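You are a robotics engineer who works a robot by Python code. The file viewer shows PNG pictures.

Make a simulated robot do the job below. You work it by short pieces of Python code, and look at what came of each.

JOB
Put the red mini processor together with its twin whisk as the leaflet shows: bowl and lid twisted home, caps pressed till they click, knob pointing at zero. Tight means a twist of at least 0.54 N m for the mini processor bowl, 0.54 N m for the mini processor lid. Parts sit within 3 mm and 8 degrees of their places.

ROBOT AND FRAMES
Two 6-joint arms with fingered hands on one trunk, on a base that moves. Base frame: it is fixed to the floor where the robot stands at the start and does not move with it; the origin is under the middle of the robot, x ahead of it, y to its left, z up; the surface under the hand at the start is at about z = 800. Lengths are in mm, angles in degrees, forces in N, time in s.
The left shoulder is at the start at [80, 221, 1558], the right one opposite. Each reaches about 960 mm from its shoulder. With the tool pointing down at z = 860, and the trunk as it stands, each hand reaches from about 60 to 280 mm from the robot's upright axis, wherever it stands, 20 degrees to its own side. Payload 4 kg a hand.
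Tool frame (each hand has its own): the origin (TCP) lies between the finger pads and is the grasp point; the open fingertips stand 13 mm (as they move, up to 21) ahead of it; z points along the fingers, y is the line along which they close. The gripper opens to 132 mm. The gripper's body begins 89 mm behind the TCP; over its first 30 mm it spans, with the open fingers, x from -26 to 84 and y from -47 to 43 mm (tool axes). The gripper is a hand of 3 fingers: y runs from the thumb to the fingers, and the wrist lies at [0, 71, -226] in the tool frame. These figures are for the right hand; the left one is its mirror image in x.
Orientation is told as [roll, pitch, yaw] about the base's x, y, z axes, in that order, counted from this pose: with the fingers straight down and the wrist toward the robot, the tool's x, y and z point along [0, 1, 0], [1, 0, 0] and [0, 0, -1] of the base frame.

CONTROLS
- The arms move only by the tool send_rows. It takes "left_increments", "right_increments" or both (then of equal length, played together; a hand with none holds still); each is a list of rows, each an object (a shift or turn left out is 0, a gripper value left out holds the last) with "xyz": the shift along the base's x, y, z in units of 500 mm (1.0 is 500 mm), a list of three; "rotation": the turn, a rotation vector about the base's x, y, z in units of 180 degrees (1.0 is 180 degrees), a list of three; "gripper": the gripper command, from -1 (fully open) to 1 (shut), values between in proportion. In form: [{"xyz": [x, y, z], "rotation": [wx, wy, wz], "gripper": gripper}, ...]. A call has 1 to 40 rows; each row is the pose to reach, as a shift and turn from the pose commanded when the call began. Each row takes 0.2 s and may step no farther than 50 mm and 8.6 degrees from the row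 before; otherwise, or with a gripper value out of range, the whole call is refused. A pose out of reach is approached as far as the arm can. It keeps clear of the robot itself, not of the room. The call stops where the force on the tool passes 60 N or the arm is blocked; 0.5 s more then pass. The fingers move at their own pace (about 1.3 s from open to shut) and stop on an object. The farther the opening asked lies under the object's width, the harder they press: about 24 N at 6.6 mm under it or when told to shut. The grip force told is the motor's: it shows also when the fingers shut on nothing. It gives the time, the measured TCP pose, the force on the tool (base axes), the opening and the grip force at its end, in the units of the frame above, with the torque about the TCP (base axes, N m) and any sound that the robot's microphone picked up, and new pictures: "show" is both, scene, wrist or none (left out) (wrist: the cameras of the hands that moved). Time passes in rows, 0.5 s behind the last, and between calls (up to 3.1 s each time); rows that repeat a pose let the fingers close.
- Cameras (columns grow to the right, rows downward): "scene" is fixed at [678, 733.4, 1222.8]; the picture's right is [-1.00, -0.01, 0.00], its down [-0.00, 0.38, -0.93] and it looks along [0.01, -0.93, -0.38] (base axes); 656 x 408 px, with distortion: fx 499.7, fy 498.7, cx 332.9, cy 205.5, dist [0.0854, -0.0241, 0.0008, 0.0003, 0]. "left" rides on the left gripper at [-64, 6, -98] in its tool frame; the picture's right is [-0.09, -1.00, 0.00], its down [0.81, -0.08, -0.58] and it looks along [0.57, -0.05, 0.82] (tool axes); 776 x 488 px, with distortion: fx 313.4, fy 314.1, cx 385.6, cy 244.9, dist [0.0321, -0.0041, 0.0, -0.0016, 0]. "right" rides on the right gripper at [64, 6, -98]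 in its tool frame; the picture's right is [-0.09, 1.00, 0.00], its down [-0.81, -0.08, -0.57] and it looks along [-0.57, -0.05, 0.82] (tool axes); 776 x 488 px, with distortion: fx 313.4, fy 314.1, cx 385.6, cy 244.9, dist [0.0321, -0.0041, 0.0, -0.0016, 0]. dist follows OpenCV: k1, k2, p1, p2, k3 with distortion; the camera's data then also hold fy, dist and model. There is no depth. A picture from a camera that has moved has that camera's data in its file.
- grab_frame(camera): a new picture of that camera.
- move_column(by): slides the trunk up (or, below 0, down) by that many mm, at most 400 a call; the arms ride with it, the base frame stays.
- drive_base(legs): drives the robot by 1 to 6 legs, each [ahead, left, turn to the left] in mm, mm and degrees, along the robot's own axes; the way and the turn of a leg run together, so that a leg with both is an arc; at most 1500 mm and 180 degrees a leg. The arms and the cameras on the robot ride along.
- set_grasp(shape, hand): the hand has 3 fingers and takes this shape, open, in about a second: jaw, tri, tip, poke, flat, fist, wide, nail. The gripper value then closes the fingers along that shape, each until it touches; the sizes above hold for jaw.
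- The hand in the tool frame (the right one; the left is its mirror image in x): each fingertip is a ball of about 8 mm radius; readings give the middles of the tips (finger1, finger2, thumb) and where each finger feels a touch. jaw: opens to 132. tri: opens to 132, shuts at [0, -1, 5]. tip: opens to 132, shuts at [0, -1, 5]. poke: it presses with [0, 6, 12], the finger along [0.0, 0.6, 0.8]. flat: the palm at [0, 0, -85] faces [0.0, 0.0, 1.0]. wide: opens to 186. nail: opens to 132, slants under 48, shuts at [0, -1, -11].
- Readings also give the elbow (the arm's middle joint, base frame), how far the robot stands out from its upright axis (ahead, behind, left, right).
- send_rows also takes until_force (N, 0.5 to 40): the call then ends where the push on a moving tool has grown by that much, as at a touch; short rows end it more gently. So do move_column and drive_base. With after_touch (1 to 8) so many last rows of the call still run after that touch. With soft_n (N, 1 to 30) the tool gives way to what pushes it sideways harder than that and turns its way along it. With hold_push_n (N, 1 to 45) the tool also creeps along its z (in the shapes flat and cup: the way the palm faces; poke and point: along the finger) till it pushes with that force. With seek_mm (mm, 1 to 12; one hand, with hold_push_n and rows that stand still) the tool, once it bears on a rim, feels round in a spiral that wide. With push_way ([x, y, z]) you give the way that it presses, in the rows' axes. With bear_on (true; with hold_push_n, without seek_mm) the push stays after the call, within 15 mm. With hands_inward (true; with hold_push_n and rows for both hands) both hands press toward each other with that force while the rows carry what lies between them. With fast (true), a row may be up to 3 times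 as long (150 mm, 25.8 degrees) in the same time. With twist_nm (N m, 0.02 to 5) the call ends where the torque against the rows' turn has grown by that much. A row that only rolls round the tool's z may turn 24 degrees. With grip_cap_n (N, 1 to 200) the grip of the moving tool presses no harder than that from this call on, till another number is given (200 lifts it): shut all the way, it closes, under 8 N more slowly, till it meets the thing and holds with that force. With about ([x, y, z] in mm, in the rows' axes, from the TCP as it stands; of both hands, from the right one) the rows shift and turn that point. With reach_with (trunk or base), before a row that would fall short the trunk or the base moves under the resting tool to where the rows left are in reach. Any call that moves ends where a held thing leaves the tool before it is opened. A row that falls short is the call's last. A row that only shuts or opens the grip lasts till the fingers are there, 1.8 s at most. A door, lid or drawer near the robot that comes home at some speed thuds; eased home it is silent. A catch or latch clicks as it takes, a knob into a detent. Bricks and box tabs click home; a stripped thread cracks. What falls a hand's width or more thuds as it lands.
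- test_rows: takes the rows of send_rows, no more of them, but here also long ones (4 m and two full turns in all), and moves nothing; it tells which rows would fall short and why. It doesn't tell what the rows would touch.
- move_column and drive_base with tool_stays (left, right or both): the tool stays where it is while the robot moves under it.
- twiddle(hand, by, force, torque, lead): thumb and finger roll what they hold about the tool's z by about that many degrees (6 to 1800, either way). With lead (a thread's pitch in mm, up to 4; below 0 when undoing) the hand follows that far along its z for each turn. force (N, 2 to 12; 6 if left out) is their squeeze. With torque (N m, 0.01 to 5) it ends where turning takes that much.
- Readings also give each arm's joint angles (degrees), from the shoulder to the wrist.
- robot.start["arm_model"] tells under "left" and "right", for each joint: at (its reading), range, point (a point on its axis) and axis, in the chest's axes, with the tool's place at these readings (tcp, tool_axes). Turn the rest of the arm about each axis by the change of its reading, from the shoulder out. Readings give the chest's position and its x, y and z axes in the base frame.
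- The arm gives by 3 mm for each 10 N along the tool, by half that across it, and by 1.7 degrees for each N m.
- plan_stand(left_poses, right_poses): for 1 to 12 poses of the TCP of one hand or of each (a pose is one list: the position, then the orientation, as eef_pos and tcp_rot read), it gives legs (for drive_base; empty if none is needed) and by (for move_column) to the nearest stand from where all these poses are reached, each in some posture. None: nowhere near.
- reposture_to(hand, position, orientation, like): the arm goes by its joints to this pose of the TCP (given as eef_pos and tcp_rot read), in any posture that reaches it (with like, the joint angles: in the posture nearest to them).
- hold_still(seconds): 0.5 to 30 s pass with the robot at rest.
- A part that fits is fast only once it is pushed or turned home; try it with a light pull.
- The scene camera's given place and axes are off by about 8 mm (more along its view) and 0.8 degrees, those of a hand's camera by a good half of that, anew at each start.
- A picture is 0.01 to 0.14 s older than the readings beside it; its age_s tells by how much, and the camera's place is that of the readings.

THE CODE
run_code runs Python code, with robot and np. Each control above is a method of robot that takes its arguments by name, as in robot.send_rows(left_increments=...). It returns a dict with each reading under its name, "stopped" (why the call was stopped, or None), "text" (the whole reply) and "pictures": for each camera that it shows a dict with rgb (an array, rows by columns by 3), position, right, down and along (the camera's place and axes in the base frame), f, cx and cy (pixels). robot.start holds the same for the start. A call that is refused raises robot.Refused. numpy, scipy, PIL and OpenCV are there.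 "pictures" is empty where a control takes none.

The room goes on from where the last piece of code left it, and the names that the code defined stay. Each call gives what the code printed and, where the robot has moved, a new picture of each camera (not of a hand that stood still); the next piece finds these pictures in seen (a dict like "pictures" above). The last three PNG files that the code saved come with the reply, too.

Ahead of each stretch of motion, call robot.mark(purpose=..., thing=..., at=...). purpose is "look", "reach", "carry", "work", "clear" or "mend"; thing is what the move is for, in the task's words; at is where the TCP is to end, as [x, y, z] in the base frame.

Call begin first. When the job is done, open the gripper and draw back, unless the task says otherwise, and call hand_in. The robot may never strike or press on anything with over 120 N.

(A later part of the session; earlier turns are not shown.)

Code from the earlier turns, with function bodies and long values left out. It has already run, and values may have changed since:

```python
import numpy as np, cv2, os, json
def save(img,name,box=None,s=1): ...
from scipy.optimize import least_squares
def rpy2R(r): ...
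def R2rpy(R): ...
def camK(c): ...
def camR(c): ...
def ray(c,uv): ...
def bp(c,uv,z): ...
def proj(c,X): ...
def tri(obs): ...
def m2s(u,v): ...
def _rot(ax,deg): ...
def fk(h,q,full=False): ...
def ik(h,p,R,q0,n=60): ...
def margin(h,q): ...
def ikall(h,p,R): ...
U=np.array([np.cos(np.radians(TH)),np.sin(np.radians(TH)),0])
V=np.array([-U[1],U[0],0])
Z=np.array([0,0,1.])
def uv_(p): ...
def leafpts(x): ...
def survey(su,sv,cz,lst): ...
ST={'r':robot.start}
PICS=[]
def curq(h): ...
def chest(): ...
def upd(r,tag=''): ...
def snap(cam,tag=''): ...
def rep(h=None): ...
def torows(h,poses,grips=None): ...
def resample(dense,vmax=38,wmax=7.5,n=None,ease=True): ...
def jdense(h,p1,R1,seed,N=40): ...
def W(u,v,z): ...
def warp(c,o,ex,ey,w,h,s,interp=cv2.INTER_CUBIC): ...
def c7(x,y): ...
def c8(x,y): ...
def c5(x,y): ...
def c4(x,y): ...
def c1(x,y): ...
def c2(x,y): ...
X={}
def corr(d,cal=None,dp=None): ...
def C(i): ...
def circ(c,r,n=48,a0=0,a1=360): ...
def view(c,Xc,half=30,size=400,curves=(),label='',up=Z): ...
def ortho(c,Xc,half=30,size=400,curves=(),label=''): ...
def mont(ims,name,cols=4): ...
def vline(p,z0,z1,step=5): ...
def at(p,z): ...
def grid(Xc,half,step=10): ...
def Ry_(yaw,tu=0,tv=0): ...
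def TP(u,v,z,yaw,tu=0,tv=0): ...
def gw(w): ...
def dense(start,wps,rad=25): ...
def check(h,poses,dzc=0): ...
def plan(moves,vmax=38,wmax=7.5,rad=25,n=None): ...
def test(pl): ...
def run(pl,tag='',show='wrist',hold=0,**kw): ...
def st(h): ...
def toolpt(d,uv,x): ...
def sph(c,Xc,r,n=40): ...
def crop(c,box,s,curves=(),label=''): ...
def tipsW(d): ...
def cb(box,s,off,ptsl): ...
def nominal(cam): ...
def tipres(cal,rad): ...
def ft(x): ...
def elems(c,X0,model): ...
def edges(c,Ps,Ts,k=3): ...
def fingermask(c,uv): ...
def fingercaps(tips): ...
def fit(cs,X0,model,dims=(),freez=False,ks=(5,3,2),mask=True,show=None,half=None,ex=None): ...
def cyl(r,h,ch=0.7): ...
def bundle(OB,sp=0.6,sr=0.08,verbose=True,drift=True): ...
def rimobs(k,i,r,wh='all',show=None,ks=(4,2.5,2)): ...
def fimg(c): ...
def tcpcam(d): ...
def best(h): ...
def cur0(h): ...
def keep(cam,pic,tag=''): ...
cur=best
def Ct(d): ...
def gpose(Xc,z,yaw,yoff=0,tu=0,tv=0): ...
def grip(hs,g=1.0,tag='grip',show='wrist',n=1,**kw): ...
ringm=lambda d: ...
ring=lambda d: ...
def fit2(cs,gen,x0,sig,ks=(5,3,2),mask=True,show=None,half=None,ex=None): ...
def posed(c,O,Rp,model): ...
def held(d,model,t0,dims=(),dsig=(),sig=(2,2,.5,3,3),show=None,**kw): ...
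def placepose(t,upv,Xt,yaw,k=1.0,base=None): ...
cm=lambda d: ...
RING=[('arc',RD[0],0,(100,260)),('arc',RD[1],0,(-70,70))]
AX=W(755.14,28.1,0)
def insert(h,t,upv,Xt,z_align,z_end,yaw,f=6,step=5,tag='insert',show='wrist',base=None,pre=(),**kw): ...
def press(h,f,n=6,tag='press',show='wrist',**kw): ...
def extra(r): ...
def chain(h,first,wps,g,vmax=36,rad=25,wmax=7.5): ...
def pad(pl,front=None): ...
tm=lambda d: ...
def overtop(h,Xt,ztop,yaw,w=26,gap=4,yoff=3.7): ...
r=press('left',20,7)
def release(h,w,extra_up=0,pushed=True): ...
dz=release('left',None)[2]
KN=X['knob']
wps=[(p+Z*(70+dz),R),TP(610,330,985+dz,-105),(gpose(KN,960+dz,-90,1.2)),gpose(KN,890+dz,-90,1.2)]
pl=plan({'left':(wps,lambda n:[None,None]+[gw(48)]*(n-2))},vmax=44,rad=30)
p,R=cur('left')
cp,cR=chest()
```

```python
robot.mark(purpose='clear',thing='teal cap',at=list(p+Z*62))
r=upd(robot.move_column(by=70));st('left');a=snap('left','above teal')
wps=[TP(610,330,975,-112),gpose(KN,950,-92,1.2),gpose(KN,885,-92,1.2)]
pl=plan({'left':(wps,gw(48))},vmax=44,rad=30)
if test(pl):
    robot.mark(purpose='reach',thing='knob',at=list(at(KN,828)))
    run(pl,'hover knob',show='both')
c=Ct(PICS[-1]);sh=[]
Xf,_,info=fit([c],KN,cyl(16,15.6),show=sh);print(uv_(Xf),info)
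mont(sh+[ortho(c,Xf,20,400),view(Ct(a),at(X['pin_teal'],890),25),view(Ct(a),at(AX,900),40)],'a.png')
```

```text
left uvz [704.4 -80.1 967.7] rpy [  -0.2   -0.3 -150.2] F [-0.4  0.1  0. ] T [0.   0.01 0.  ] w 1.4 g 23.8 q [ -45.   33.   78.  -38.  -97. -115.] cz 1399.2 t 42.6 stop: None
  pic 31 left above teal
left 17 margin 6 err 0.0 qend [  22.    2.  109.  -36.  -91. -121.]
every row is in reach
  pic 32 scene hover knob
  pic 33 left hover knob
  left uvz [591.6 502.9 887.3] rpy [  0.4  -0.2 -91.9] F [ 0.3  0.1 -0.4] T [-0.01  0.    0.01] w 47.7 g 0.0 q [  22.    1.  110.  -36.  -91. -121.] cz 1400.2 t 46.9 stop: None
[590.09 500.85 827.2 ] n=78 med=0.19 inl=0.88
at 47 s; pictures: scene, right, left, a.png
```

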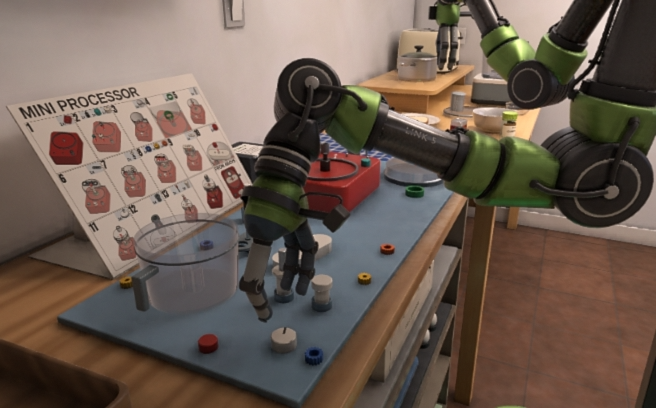

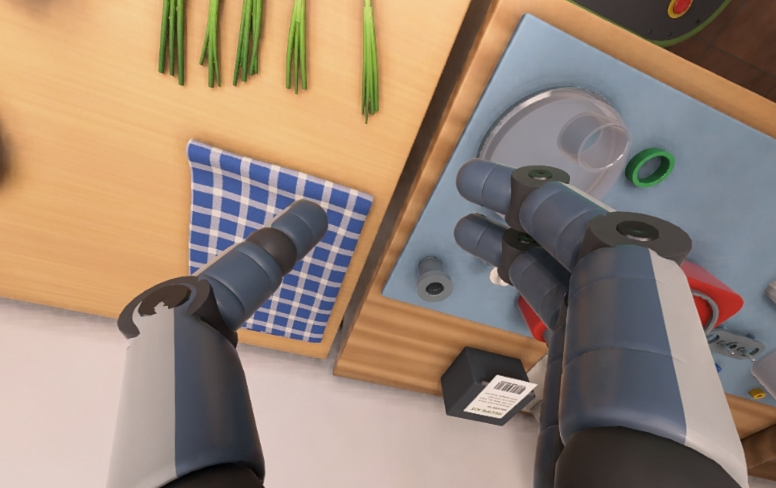

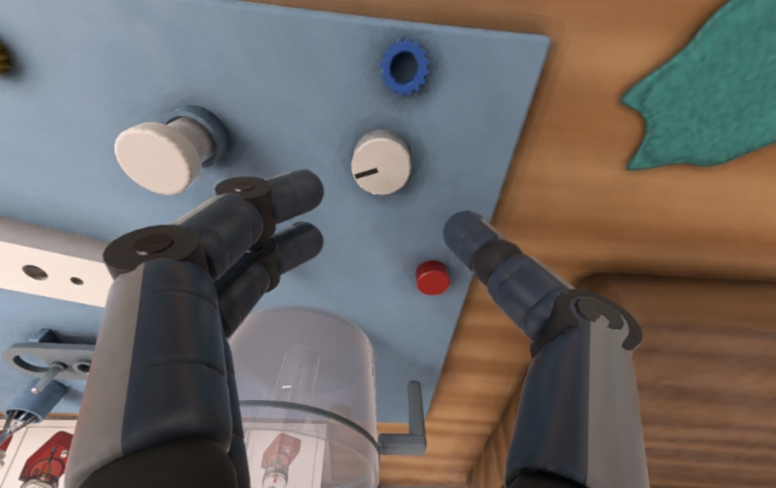

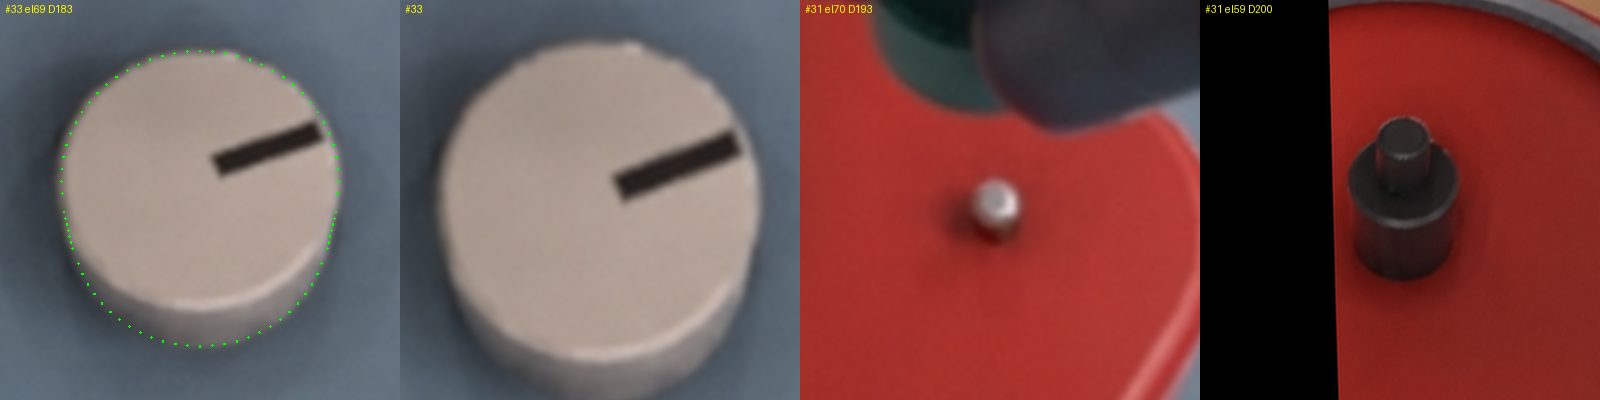

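```python
save(PICS[31]['rgb'],'a.png',(250,60,560,300),4)
s=snap('scene','now');rr=snap('right','now')
mont([view(C(i),at(X['pin_teal'],890),60,500,[vline(X['pin_teal'],881,896),vline(X['pin_knob'],881,896)]) for i in (3,24,32,s['id'],rr['id'])],'b.png',3)
```

```text
pic 34 scene now
  pic 35 right now
at 47 s; pictures: a.png, b.png
```

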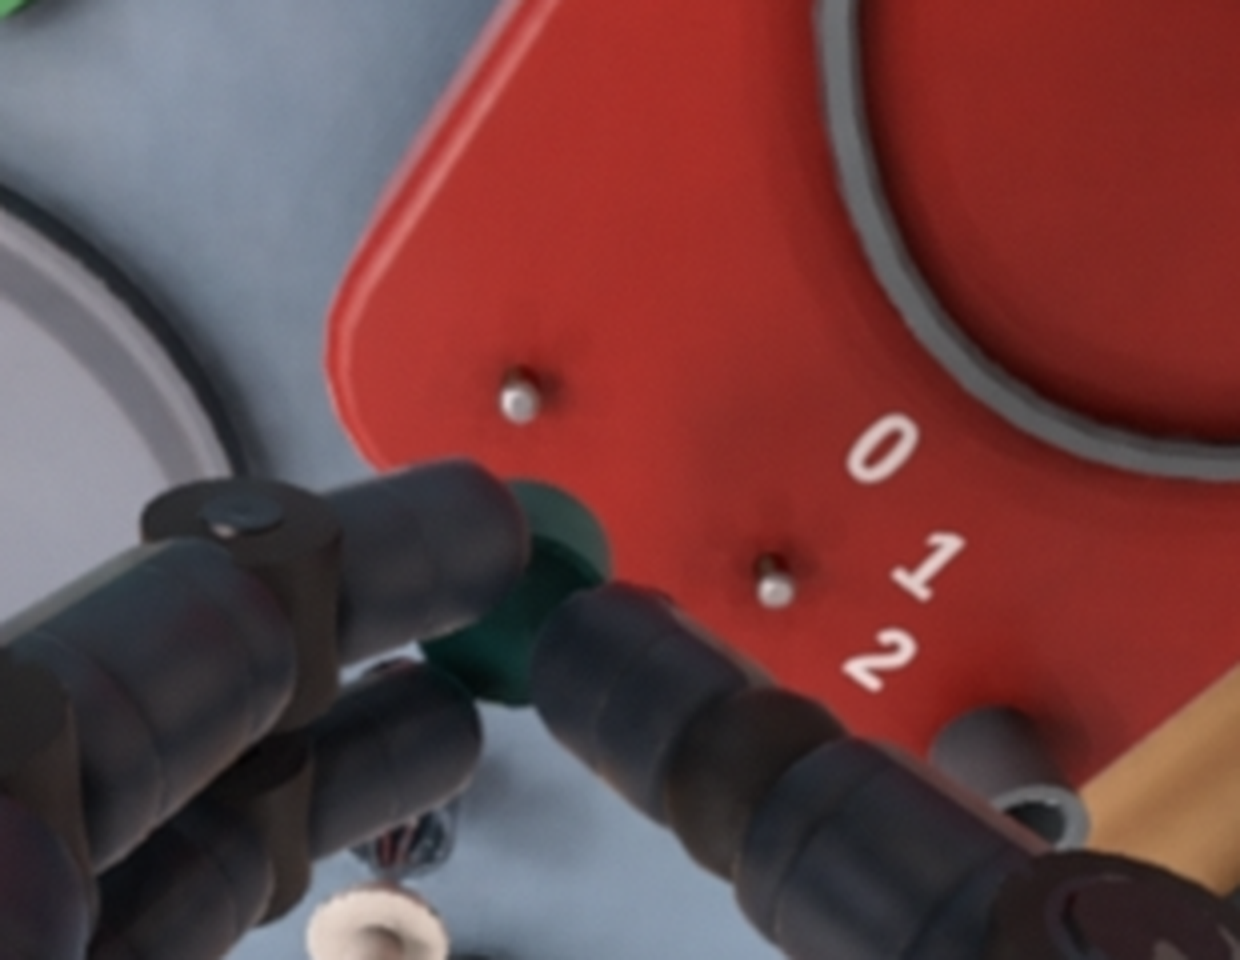

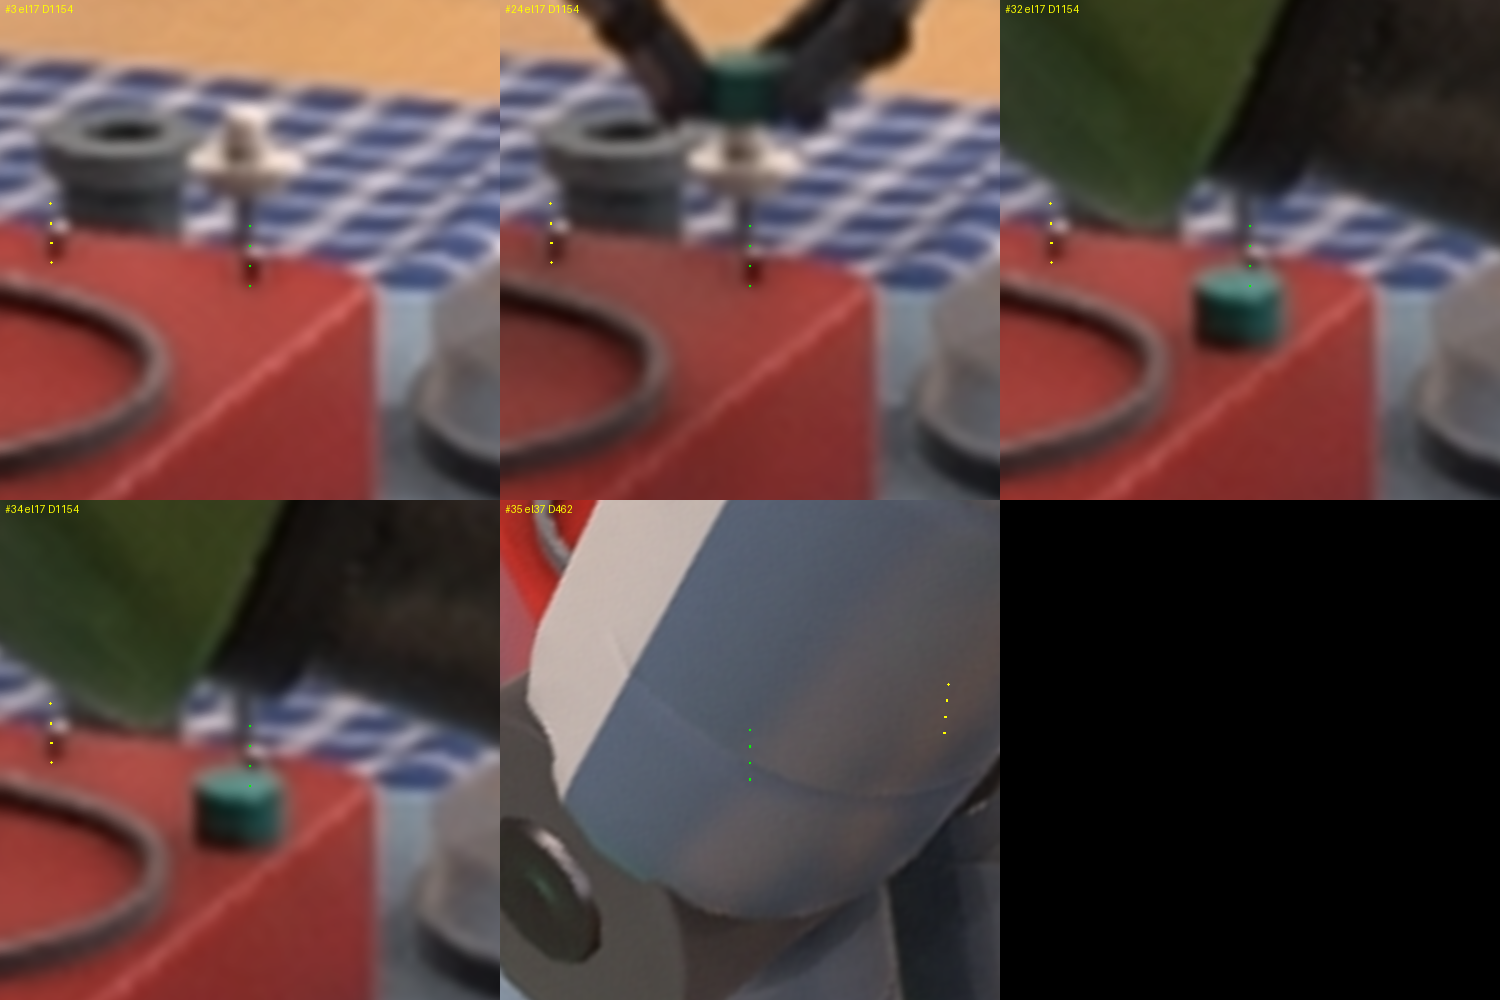

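```python
def gpose(Xc,z,yaw,yoff=0,tu=0,tv=0,tx=0):
    R=Ry_(yaw,tu,tv)@_rot([1,0,0],tx);return (at(Xc,z)-R[:,1]*yoff*np.array([1,1,0]),R)
def pick(h,pose,g=1.0,vmax=20,tag='gripped',pre=(),**kw):
    ps,gs=plan({h:(list(pre)+[pose],None)},vmax=vmax,rad=12)[h]
    r=run({h:(ps,gs)},'at grasp');print('   touch',r.get(h+'_touch'))
    return r
KN=W(590.5,500.7,827.4)
r=pick('left',gpose(KN,828.3,-92,1.3,tx=-2))
if abs(r['left_ft_force'][2])<3:
    r=grip('left');print(r.get('left_touch'))
```

```text
pic 36 left at grasp
  left uvz [589.2 501.8 837. ] rpy [ -0.1  -2.5 -92. ] F [-1.5 -1.9 19.5] T [-0.64  0.23 -0.02] w 48.9 g 0.1 q [  24.    0.  102.  -33.  -85. -118.] cz 1399.1 t 48.8 stop: None
   touch [[-9.6, 29.7, 9.7], None, None]
at 49 s; pictures: scene, left
```

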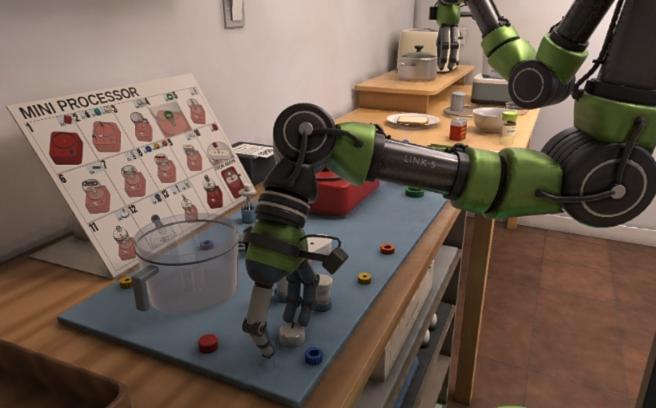

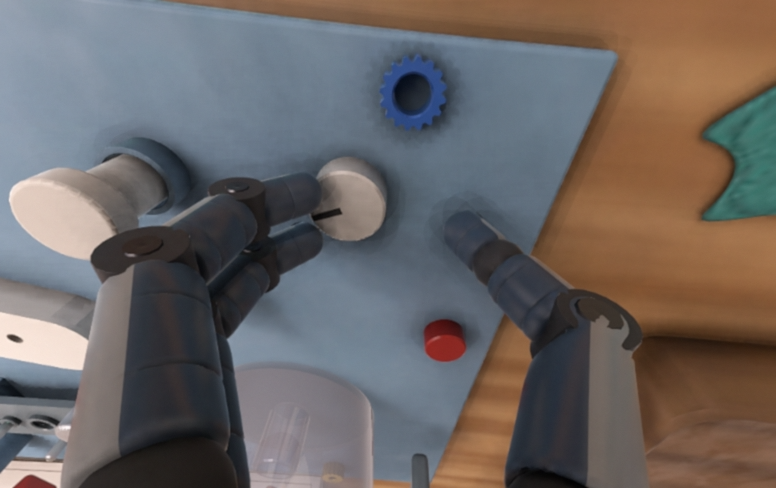

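```python
s=snap('scene','now')
ims=[ortho(Ct(i),W(585,490,827),50,500,[circ(KN,16),circ(X['blue1'],11)]) for i in (33,36)]+[view(C(i),W(590,495,820),50,500,[circ(KN,16),circ(at(KN,812),16)]) for i in (3,32,s['id'])]
mont(ims,'a.png',3)
print(gpose(KN,828.3,-92,1.3,tx=-2)[0],uv_(gpose(KN,828.3,-92,1.3,tx=-2)[0]),r['left_fingertips'])
print(r['text'])
```

```text
pic 37 scene now
[745.55 211.9  828.3 ] [590.55 502.   828.3 ] [[-11.7, 31.6, 3.0], [12.5, 32.4, 5.4], [-0.3, -32.8, 3.9]]
time_s: 48.8
left_eef_pos: [743.8, 212.0, 836.5]
left_tcp_rot: [-0.1, -2.4, -116.5]
left_ft_force: [-2.1, -1.1, 19.5]
left_torque: [-0.49, 0.48, -0.02]
left_width: 48.9
left_grasp_force: 0.1
left_shape: jaw
left_fingertips: [[-11.7, 31.6, 3.0], [12.5, 32.4, 5.4], [-0.3, -32.8, 3.9]]
left_touch: [[-9.6, 29.7, 9.7], -, -]
left_joint angles: [23.7, 0.4, 0.0, 102.5, -33.3, -85.4, -118.3]
left_elbow: [376.4, 163.4, 1023.1]
right_eef_pos: [395.8, -621.3, 1064.8]
right_tcp_rot: [0.2, -0.4, 90.9]
right_ft_force: [0.4, 0.5, 0.3]
right_torque: [0.03, 0.0, -0.02]
right_width: 49.0
right_grasp_force: 0.1
right_shape: jaw
right_fingertips: [[12.5, 33.2, 5.2], [-11.6, 32.8, 5.1], [-0.5, -33.7, 4.3]]
right_joint angles: [27.6, 17.4, 0.0, 122.9, -23.8, -105.7, -156.6]
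right_elbow: [245.1, -355.5, 1052.0]
left joints allow a turn about the tool's z of: [50.0, -50.0]
trunk travel left (down, up): [-653.0, 187.0]
robot x, y, heading: [171.0, -7.4, -24.3]
stands out: [507.0, 290.0, 506.0, 538.0]
chest position: [171.0, -5.6, 1399.1]
chest axes: [[0.9105, -0.4135, -0.0004], [0.4135, 0.9105, 0.0017], [-0.0004, -0.0017, 1.0]]
at 49 s; pictures: a.png
```

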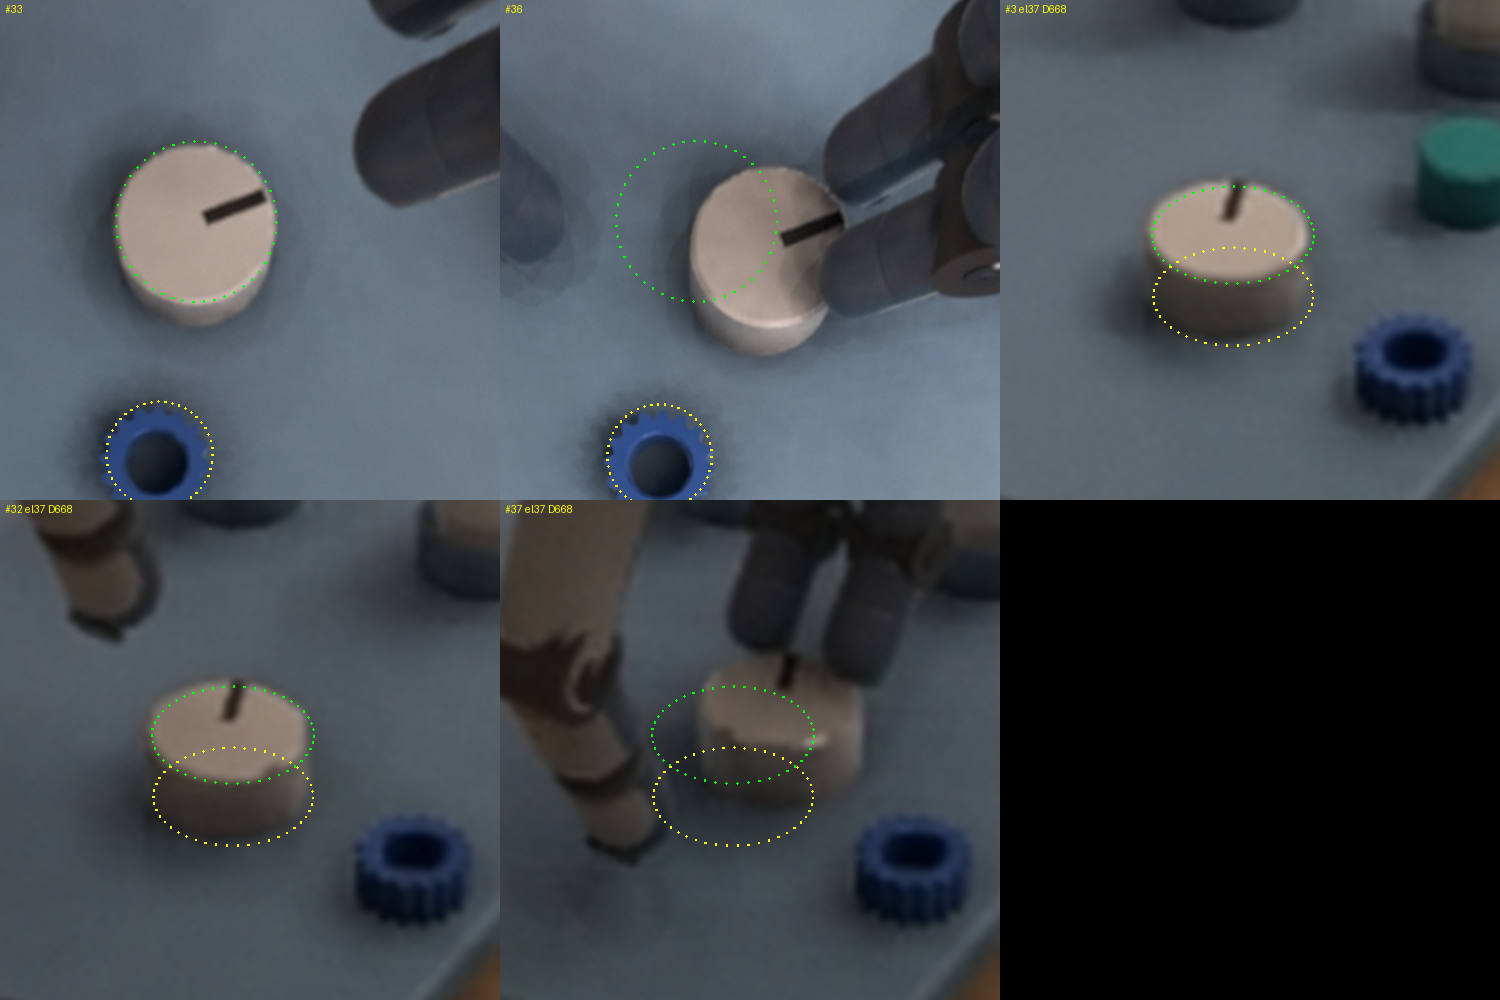

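```python
d=PICS[33];start=(d['bp'],d['bR'])
ps=resample(dense(start,[gpose(KN,828.3,-92,1.3,tx=-2)],12),20,7.5)
print(uv_(start[0]),R2rpy(start[1]),d['hp'],d['position'])
cp,cR=chest();q=np.array([22,1,110,-36,-91,-121.])
for p,R in [start]+ps:
    q,e=ik('left',cR.T@(p-cp),cR.T@R,q);print(uv_(p),R2rpy(R),q.round(1))
save(PICS[37]['rgb'],'a.png',(220,220,380,390),7)
```

```text
[591.57 502.95 887.28] [   0.39   -0.17 -116.42] [747.4 211.7 885.7] [685.8 235.9 985.6]
[591.57 502.95 887.28] [   0.39   -0.17 -116.42] [  22.2    1.9  108.9  -35.6  -91.4 -121.3]
[591.45 502.84 880.54] [   0.34   -0.38 -116.43] [  22.3    1.7  108.   -35.4  -90.6 -120.8]
[591.22 502.62 867.06] [   0.25   -0.8  -116.45] [  22.5    1.4  106.1  -35.   -89.  -119.7]
[590.99 502.41 853.58] [   0.17   -1.22 -116.47] [  22.7    1.1  104.2  -34.7  -87.4 -118.7]
[590.77 502.2  840.94] [   0.08   -1.61 -116.48] [  22.8    0.9  102.3  -34.4  -85.8 -117.8]
[590.62 502.07 832.51] [   0.03   -1.87 -116.49] [  23.     0.9  101.1  -34.2  -84.8 -117.2]
[590.55 502.   828.3 ] [   0.    -2.  -116.5] [  23.     0.8  100.4  -34.1  -84.3 -116.9]
at 49 s; pictures: a.png
```

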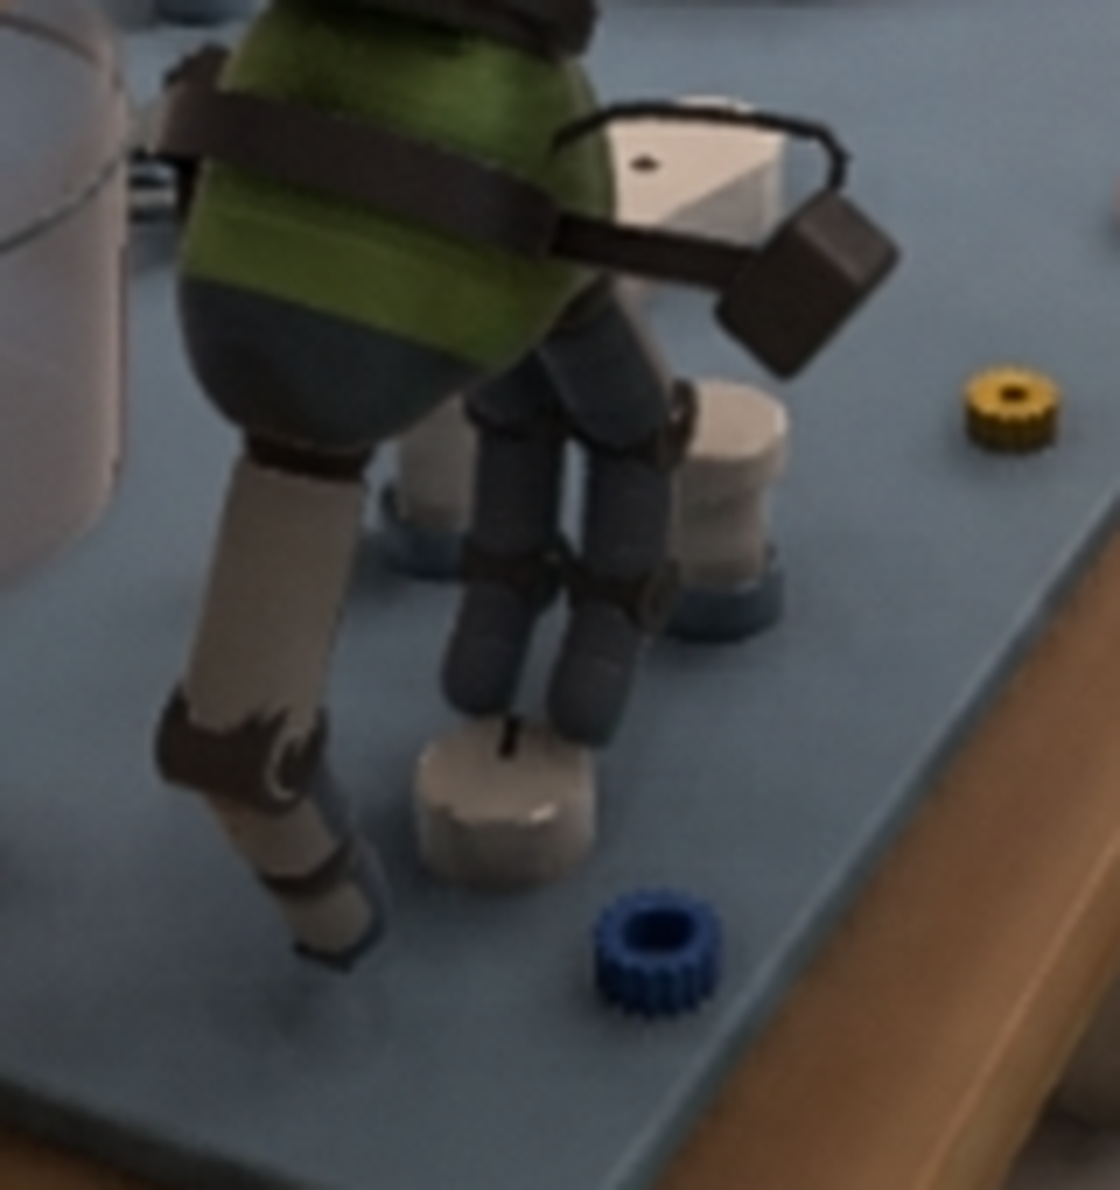

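```python
robot.mark(purpose='mend',thing='knob',at=list(W(586,487.5,828)))
p,R=cur('left');dz=8.7;KN=W(585.8,486.4,827.4);g=gpose(KN,848+dz,-92,1.3,tx=-2)
ps=[(p+Z*10,R),(p+Z*18,R),((p+Z*20+g[0])/2,g[1]),g,g]
r=run({'left':(ps,[None]*5)},'over knob')
c=Ct(PICS[-1]);sh=[]
Xf,_,info=fit([c],KN,cyl(16,15.6),show=sh);print(uv_(Xf),info)
mont(sh+[ortho(c,Xf,20,400)],'a.png')
```

```text
pic 38 left over knob
  left uvz [586.9 489.3 846.7] rpy [ -0.2  -1.5 -92. ] F [0.1 0.4 0.2] T [-0.01 -0.    0.03] w 47.7 g 0.1 q [  21.   -1.  106.  -35.  -88. -117.] cz 1399.2 t 50.2 stop: None
[586.43 485.91 827.4 ] n=77 med=0.28 inl=0.87
at 50 s; pictures: scene, left, a.png
```

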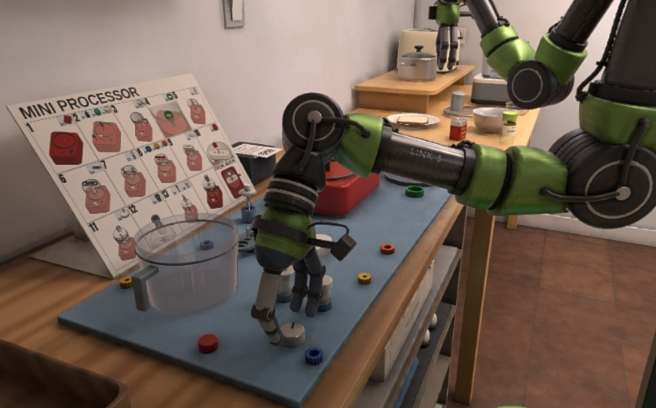

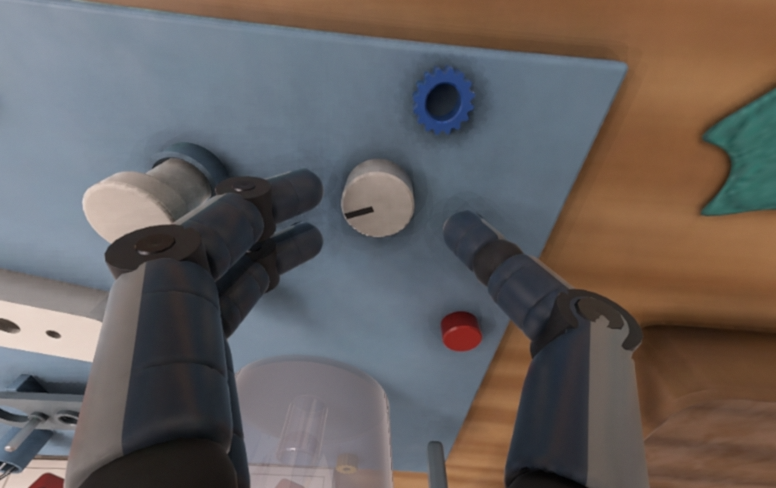

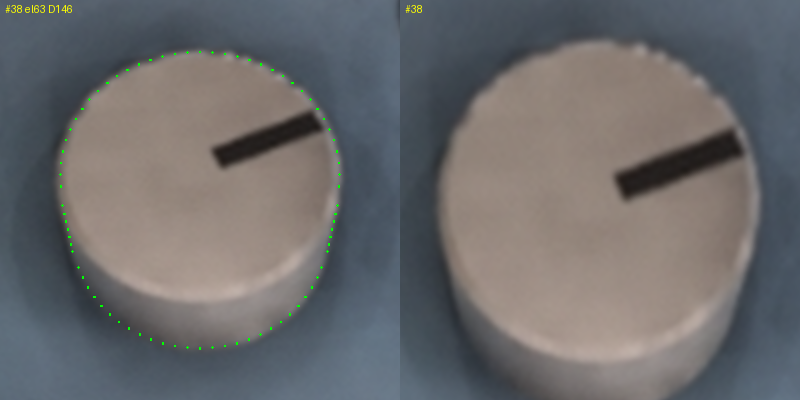

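```python
def pick(h,pose,guard=22,f=5,vmax=24,tag='at grasp'):
    """fast to `guard` mm over the grasp, then force-guarded"""
    p,R=cur(h)
    if p[2]-pose[0][2]>guard+12:
        run(plan({h:([(pose[0]+Z*guard,pose[1])],None)},vmax=vmax,rad=12),'approach',show=None);p,R=cur(h)
    d=dense((p,R),[(pose[0]+Z*min(guard,p[2]-pose[0][2])*.7,pose[1]),pose],6);ps=resample(d,5,3,ease=False)
    r=run({h:(ps,[None]*len(ps))},tag,until_force=f);print('   touch',r.get(h+'_touch'));return r
KN=Xf
r=pick('left',gpose(KN,828.3,-92,1.3,tx=-2))
c=Ct(PICS[-1]);Xf,_,info=fit([c],KN,cyl(16,15.6));print(uv_(Xf),info);iK=PICS[-1]['id']
if r['stopped'] is None and np.linalg.norm(Xf-KN)<2:
    r=grip('left');print(r.get('left_touch'))
```

```text
pic 39 left at grasp
  left uvz [585.3 486.1 828.9] rpy [ -0.1  -1.9 -92.1] F [ 1.4  0.2 -0.3] T [ 0.01  0.02 -0.01] w 47.7 g 0.1 q [  21.   -2.  104.  -35.  -86. -116.] cz 1399.2 t 51.5 stop: None
   touch None
[584.9  485.58 827.4 ] n=77 med=0.23 inl=0.90
  pic 40 left grip
  >> left_mean force: [-0.11, -0.12, 0.21] | right_mean force: [0.08, 0.15, -0.01]
  left uvz [585.1 485.7 828.9] rpy [ -0.   -1.9 -92. ] F [-0.  -0.4  0.1] T [ 0.03  0.03 -0.02] w 23.7 g 17.2 q [  21.   -2.  104.  -35.  -86. -116.] cz 1399.2 t 53.2 stop: None
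   tips [[-12.2, 19.9, 6.1], [11.5, 19.1, 5.2], [-0.7, -21.1, 3.1]]
[[-7.9, 14.3, 5.9], [8.0, 14.8, 5.5], [0.1, -15.2, 4.4]]
at 53 s; pictures: scene, left
```

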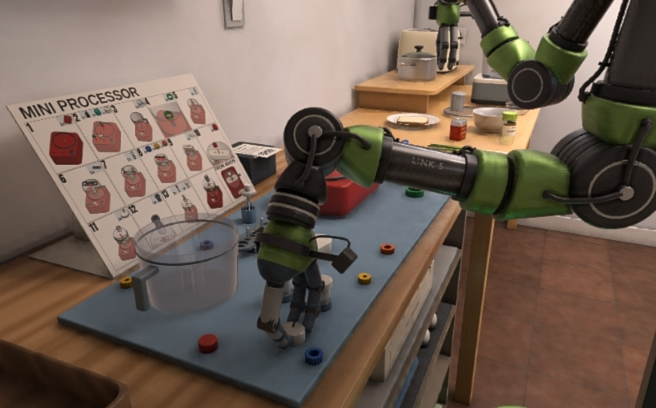

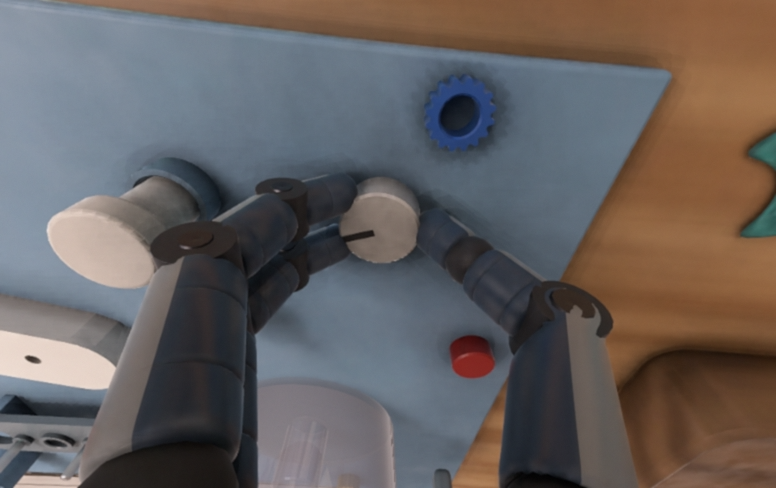

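```python
def jpath(h,A,B,qA,qB,N=40):
    cp,cR=chest();q0,e0=ik(h,cR.T@(A[0]-cp),cR.T@A[1],qA);q1,e1=ik(h,cR.T@(B[0]-cp),cR.T@B[1],qB);assert max(e0,e1)<1,(e0,e1)
    out=[]
    for t in np.linspace(0,1,N):
        p,R=fk(h,q0+(q1-q0)*t);out.append((cR@p+cp,cR@R))
    return out
def show_path(ps,k=2):
    for p,R in ps[::k]: print('   ',uv_(p).round(0),'tilt %.0f'%np.degrees(np.arccos(-R[2,2])),'ydir %.0f'%np.degrees(np.arctan2(R[:,1]@V,R[:,1]@U)))
p,R=cur('left');A=(W(590,470,935),Ry_(-92));B=gpose(X['pin_knob'],985,66.4,1.3,tx=-2)
jp=jpath('left',A,B,curq('left'),[-29,44,55,40,-94,100],14)
d=dense((p,R),[(p+Z*60,R)]+jp+[gpose(X['pin_knob'],945,66.4,1.3,tx=-2)],30)
pl=plan({'left':(d,None)},vmax=44,wmax=8.2);show_path(pl['left'][0]);test(pl)
```

```text
[585. 486. 850.] tilt 2 ydir -92
    [597. 467. 928.] tilt 2 ydir -91
    [665. 424. 931.] tilt 15 ydir -84
    [728. 378. 935.] tilt 27 ydir -76
    [782. 331. 945.] tilt 37 ydir -68
    [825. 285. 956.] tilt 46 ydir -56
    [858. 240. 966.] tilt 51 ydir -39
    [880. 197. 973.] tilt 52 ydir -15
    [889. 154. 975.] tilt 51 ydir 9
    [887. 109. 974.] tilt 46 ydir 27
    [872.  63. 971.] tilt 38 ydir 39
    [845.  16. 970.] tilt 28 ydir 49
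    [807. -31. 973.] tilt 16 ydir 57
    [762. -77. 979.] tilt 4 ydir 65
    [754. -85. 945.] tilt 2 ydir 66
left 29 margin 14 err 0.0 qend [-30.  44.  56.  38. -93. 101.]
every row is in reach
at 53 s; pictures: scene
```

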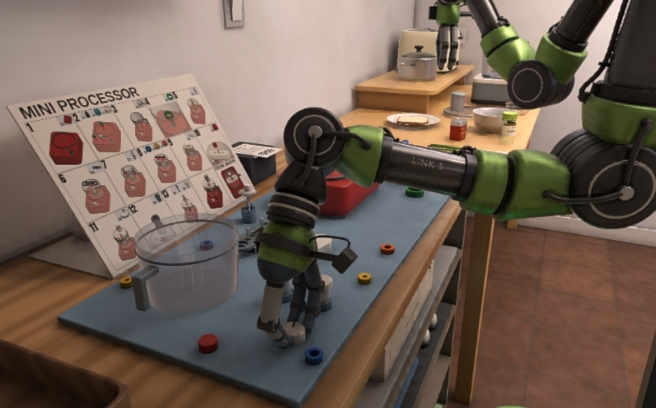

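```python
def leanpath(A,B,yawA,yawB,lean,N=24):
    out=[]
    for t in np.linspace(0,1,N):
        p=A+(B-A)*t;out.append((p,Ry_(yawA+(yawB-yawA)*t,0,-lean*np.sin(np.pi*t))))
    return out
Bp=gpose(X['pin_knob'],942,66.4,1.3,tx=-2)
for lean in (15,20,25):
    d=dense((p,R),[(p+Z*60,R)]+leanpath(W(590,470,935),at(Bp[0],970),-92,66.4,lean)+[Bp],30)
    pl=plan({'left':(d,None)},vmax=44,wmax=8.2);print(lean,check('left',pl['left'][0]))
show_path(pl['left'][0],3)
if test(pl):
    robot.mark(purpose='carry',thing='knob',at=list(at(X['pin_knob'],898)))
    run(pl,'hover knob pin',show='both')
```

```text
15 margin -1 err 202.7 qend [-30.  44.  55.  38. -93. 101.]
20 margin -1 err 169.8 qend [-30.  44.  55.  38. -93. 101.]
25 margin -1 err 135.6 qend [-30.  44.  55.  38. -93. 101.]
    [585. 486. 849.] tilt 2 ydir -92
    [599. 439. 937.] tilt 4 ydir -83
    [621. 366. 942.] tilt 14 ydir -63
    [643. 289. 946.] tilt 21 ydir -42
    [667. 209. 951.] tilt 25 ydir -19
    [691. 129. 957.] tilt 23 ydir 6
    [714.  51. 961.] tilt 17 ydir 29
    [736. -24. 966.] tilt 8 ydir 49
    [754. -85. 955.] tilt 1 ydir 66
left 26 margin -1 err 135.6 qend [-30.  44.  55.  38. -93. 101.]
left hand would fall short: row 7, 8, 9, 10, 11, 12, 13, 14, 15, 16, 17, 18, 19, 20, 21, 22, 23, 24, 25, 26 (row 7: joint 5 at its end (1 is at the shoulder); short by 18.0 mm and 5.0 degrees; another posture of the arm reaches the last pose; with reach_with the robot looks for a place from which the rows are in reach)
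at 53 s; pictures: scene
```

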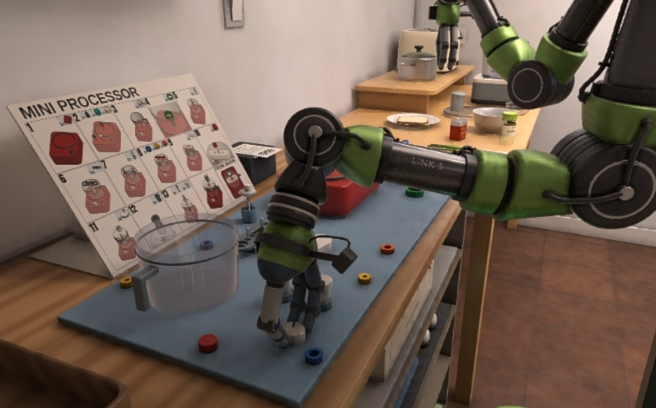

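```python
def leanpath(A,B,yawA,yawB,lean,N=24,bulge=0,pw=.8):
    out=[]
    for t in np.linspace(0,1,N):
        s=max(np.sin(np.pi*t),0)**pw;p=A+(B-A)*t+U*bulge*s;out.append((p,Ry_(yawA+(yawB-yawA)*t,0,-lean*s)))
    return out
ok=None
for lean,bulge in [(30,60),(35,70),(40,80),(45,90)]:
    d=dense((p,R),[(p+Z*60,R)]+leanpath(W(590,470,935),at(Bp[0],970),-92,66.4,lean,bulge=bulge)+[Bp],30)
    pl=plan({'left':(d,None)},vmax=44,wmax=8.2);s=check('left',pl['left'][0]);print(lean,s)
    if float(s.split()[1])>=3 and float(s.split()[3])<1: ok=pl;break
show_path(ok['left'][0],2);test(ok)
```

```text
30 margin -1 err 81.3 qend [-30.  44.  55.  38. -93. 101.]
35 margin -1 err 49.8 qend [-30.  44.  55.  38. -93. 101.]
40 margin -1 err 18.2 qend [-30.  44.  55.  38. -93. 101.]
45 margin 1 err 0.0 qend [-30.  44.  55.  38. -93. 101.]
Traceback (most recent call last):
  File "code49", line 12, in <module>
    show_path(ok['left'][0],2);test(ok)
              ~~^^^^^^^^
TypeError: 'NoneType' object is not subscriptable
at 53 s; pictures: none, as the robot has not moved
```

```python
def wristpath(h,A,B,qA,qB,N=20,bend=12,lift=0,bulge=0):
    cp,cR=chest();q0,e0=ik(h,cR.T@(A[0]-cp),cR.T@A[1],qA);q1,e1=ik(h,cR.T@(B[0]-cp),cR.T@B[1],qB);assert max(e0,e1)<1,(e0,e1)
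    out=[]
    for t in np.linspace(0,1,N):
        s=np.sin(np.pi*t);q=q0+(q1-q0)*t;q[4]=max(q[4]-bend*s,-110);pt=A[0]+(B[0]-A[0])*t+Z*lift*s+U*bulge*s
        r=least_squares(lambda a:cR@fk(h,np.r_[a,q[3:]])[0]+cp-pt,q[:3]);q[:3]=r.x
        p,R=fk(h,q);out.append((cR@p+cp,cR@R))
    return out
wp=wristpath('left',(W(590,470,935),Ry_(-92)),(at(Bp[0],970),Bp[1]),curq('left'),[-29,44,55,40,-94,100],bend=10,lift=10,bulge=50)
d=dense((p,R),[(p+Z*60,R)]+wp[:19]+[Bp],30) if False else dense((p,R),[(p+Z*60,R)]+wp+[Bp],30)
pl=plan({'left':(d,None)},vmax=44,wmax=8.2);show_path(pl['left'][0],2);okk=test(pl)
```

```text
[585. 486. 850.] tilt 2 ydir -92
    [593. 467. 928.] tilt 2 ydir -91
    [617. 423. 941.] tilt 15 ydir -82
    [642. 378. 946.] tilt 26 ydir -74
    [667. 330. 951.] tilt 36 ydir -65
    [690. 279. 956.] tilt 44 ydir -53
    [711. 225. 960.] tilt 49 ydir -35
    [727. 172. 964.] tilt 51 ydir -12
    [739. 121. 966.] tilt 49 ydir 10
    [746.  72. 968.] tilt 45 ydir 27
    [750.  27. 969.] tilt 38 ydir 39
    [752. -14. 969.] tilt 29 ydir 49
    [753. -49. 970.] tilt 17 ydir 57
    [754. -77. 963.] tilt 5 ydir 64
    [754. -85. 942.] tilt 2 ydir 66
left 29 margin 6 err 0.0 qend [-30.  44.  55.  38. -93. 101.]
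every row is in reach
at 53 s; pictures: scene
```

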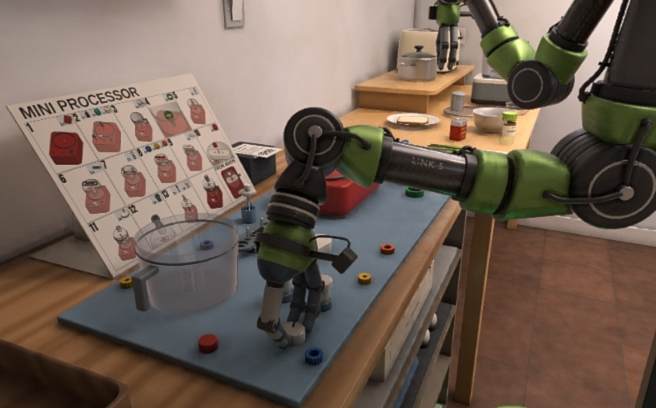

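```python
robot.mark(purpose='carry',thing='knob',at=list(at(X['pin_knob'],898)))
r=run(pl,'hover knob pin',show='both');print(r['left_fingertips'],r.get('left_touch'))
```

```text
pic 41 scene hover knob pin
  pic 42 left hover knob pin
  left uvz [753.9 -85.3 942.2] rpy [ 0.4 -2.  66.6] F [-0.5  0.4 -0.2] T [-0.02  0.04  0.01] w 23.2 g 24.4 q [-30.  43.  58.  38. -94. 102.] cz 1399.0 t 60.6 stop: None
[[-12.2, 16.7, 4.9], [11.8, 18.2, 4.0], [-0.4, -18.9, 3.6]] [[-8.4, 14.3, 5.1], [8.7, 14.5, 4.2], [-0.1, -15.0, 3.1]]
at 61 s; pictures: scene, left
```

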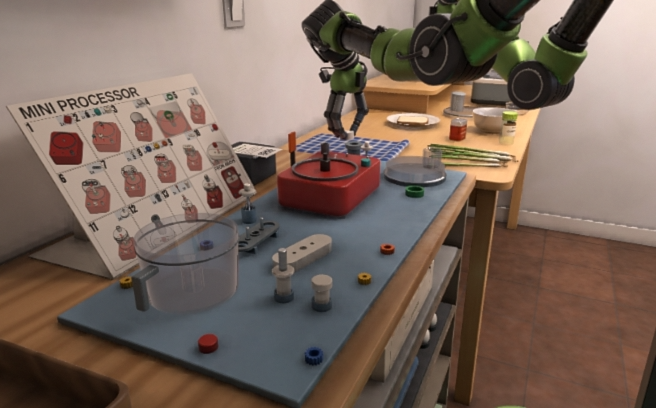

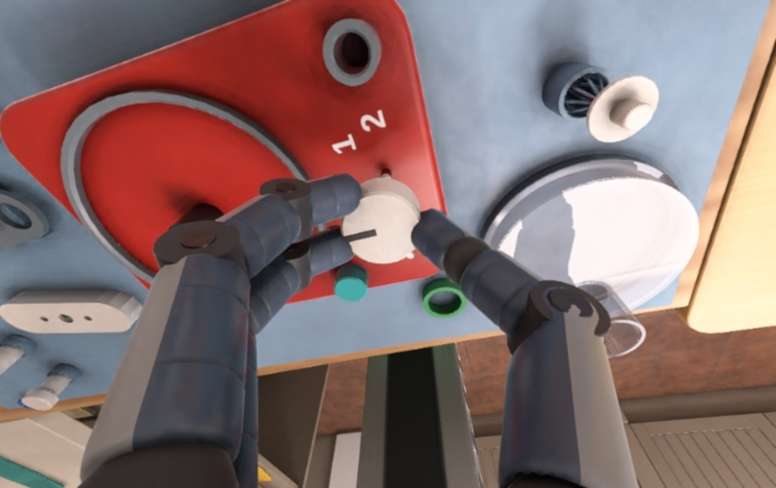

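```python
sh=[];c=Ct(42)
km=[('arc',15.7,0,(-75,50)),('side',16,0,16,15.6),('arc',15.8,15.2,'all')]
t39,u39,_=held(39,km,[0,1.3,16.9,2,0],sig=(2,2,.3,.2,.2),show=sh,mask=False)
tK,uK,_=held(42,km,[*t39,3,0],sig=(1,2,1,3,2),show=sh,mask=True)
Xf,d,info=fit([c],X['ring'],RING,show=sh,ks=(3,2,1.5));print('ring',uv_(Xf),d,info)
Xh,d,info=fit([c],X['holder'],lambda d:[('arc',d[0],0,'all')],[10.3],show=sh,ks=(3,2,1.5));print('holder',uv_(Xh),d,info,uv_(X['holder']))
Xc_=bp(c,(350,288),895.5);Xt2,d,info=fit([c],Xc_,cyl(11,13.5),show=sh,ks=(4,2));print('teal',uv_(Xt2),info)
top=c['hp']+c['hR']@(tK+uK*15.6)
sh.append(ortho(c,top,20,500))
mont(sh,'a.png',3)
mont([crop(c,(355,150,415,210),12,[circ(at(X['pin_knob'],882),3),circ(at(X['pin_knob'],890.5),3)])],'b.png')
print(uv_(X['pin_knob']),uv_(X['zero']))
```

```text
held [-0.62 -0.04 16.7   1.97  0.1 ] n=106 med=0.32 inl=0.84
held [-0.21  0.22 15.15  2.01  0.08] n=49 med=0.19 inl=0.86
ring [755.85  27.41 888.67] [] n=53 med=0.22 inl=0.94
holder [811.27 -89.53 906.09] [10.62] n=41 med=0.14 inl=0.90 [811.98 -89.18 906.09]
teal [688.94 -39.12 895.5 ] n=46 med=0.29 inl=0.91
[754.2  -84.04 890.68] [753.84 -57.32 884.17]
at 61 s; pictures: a.png, b.png
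```

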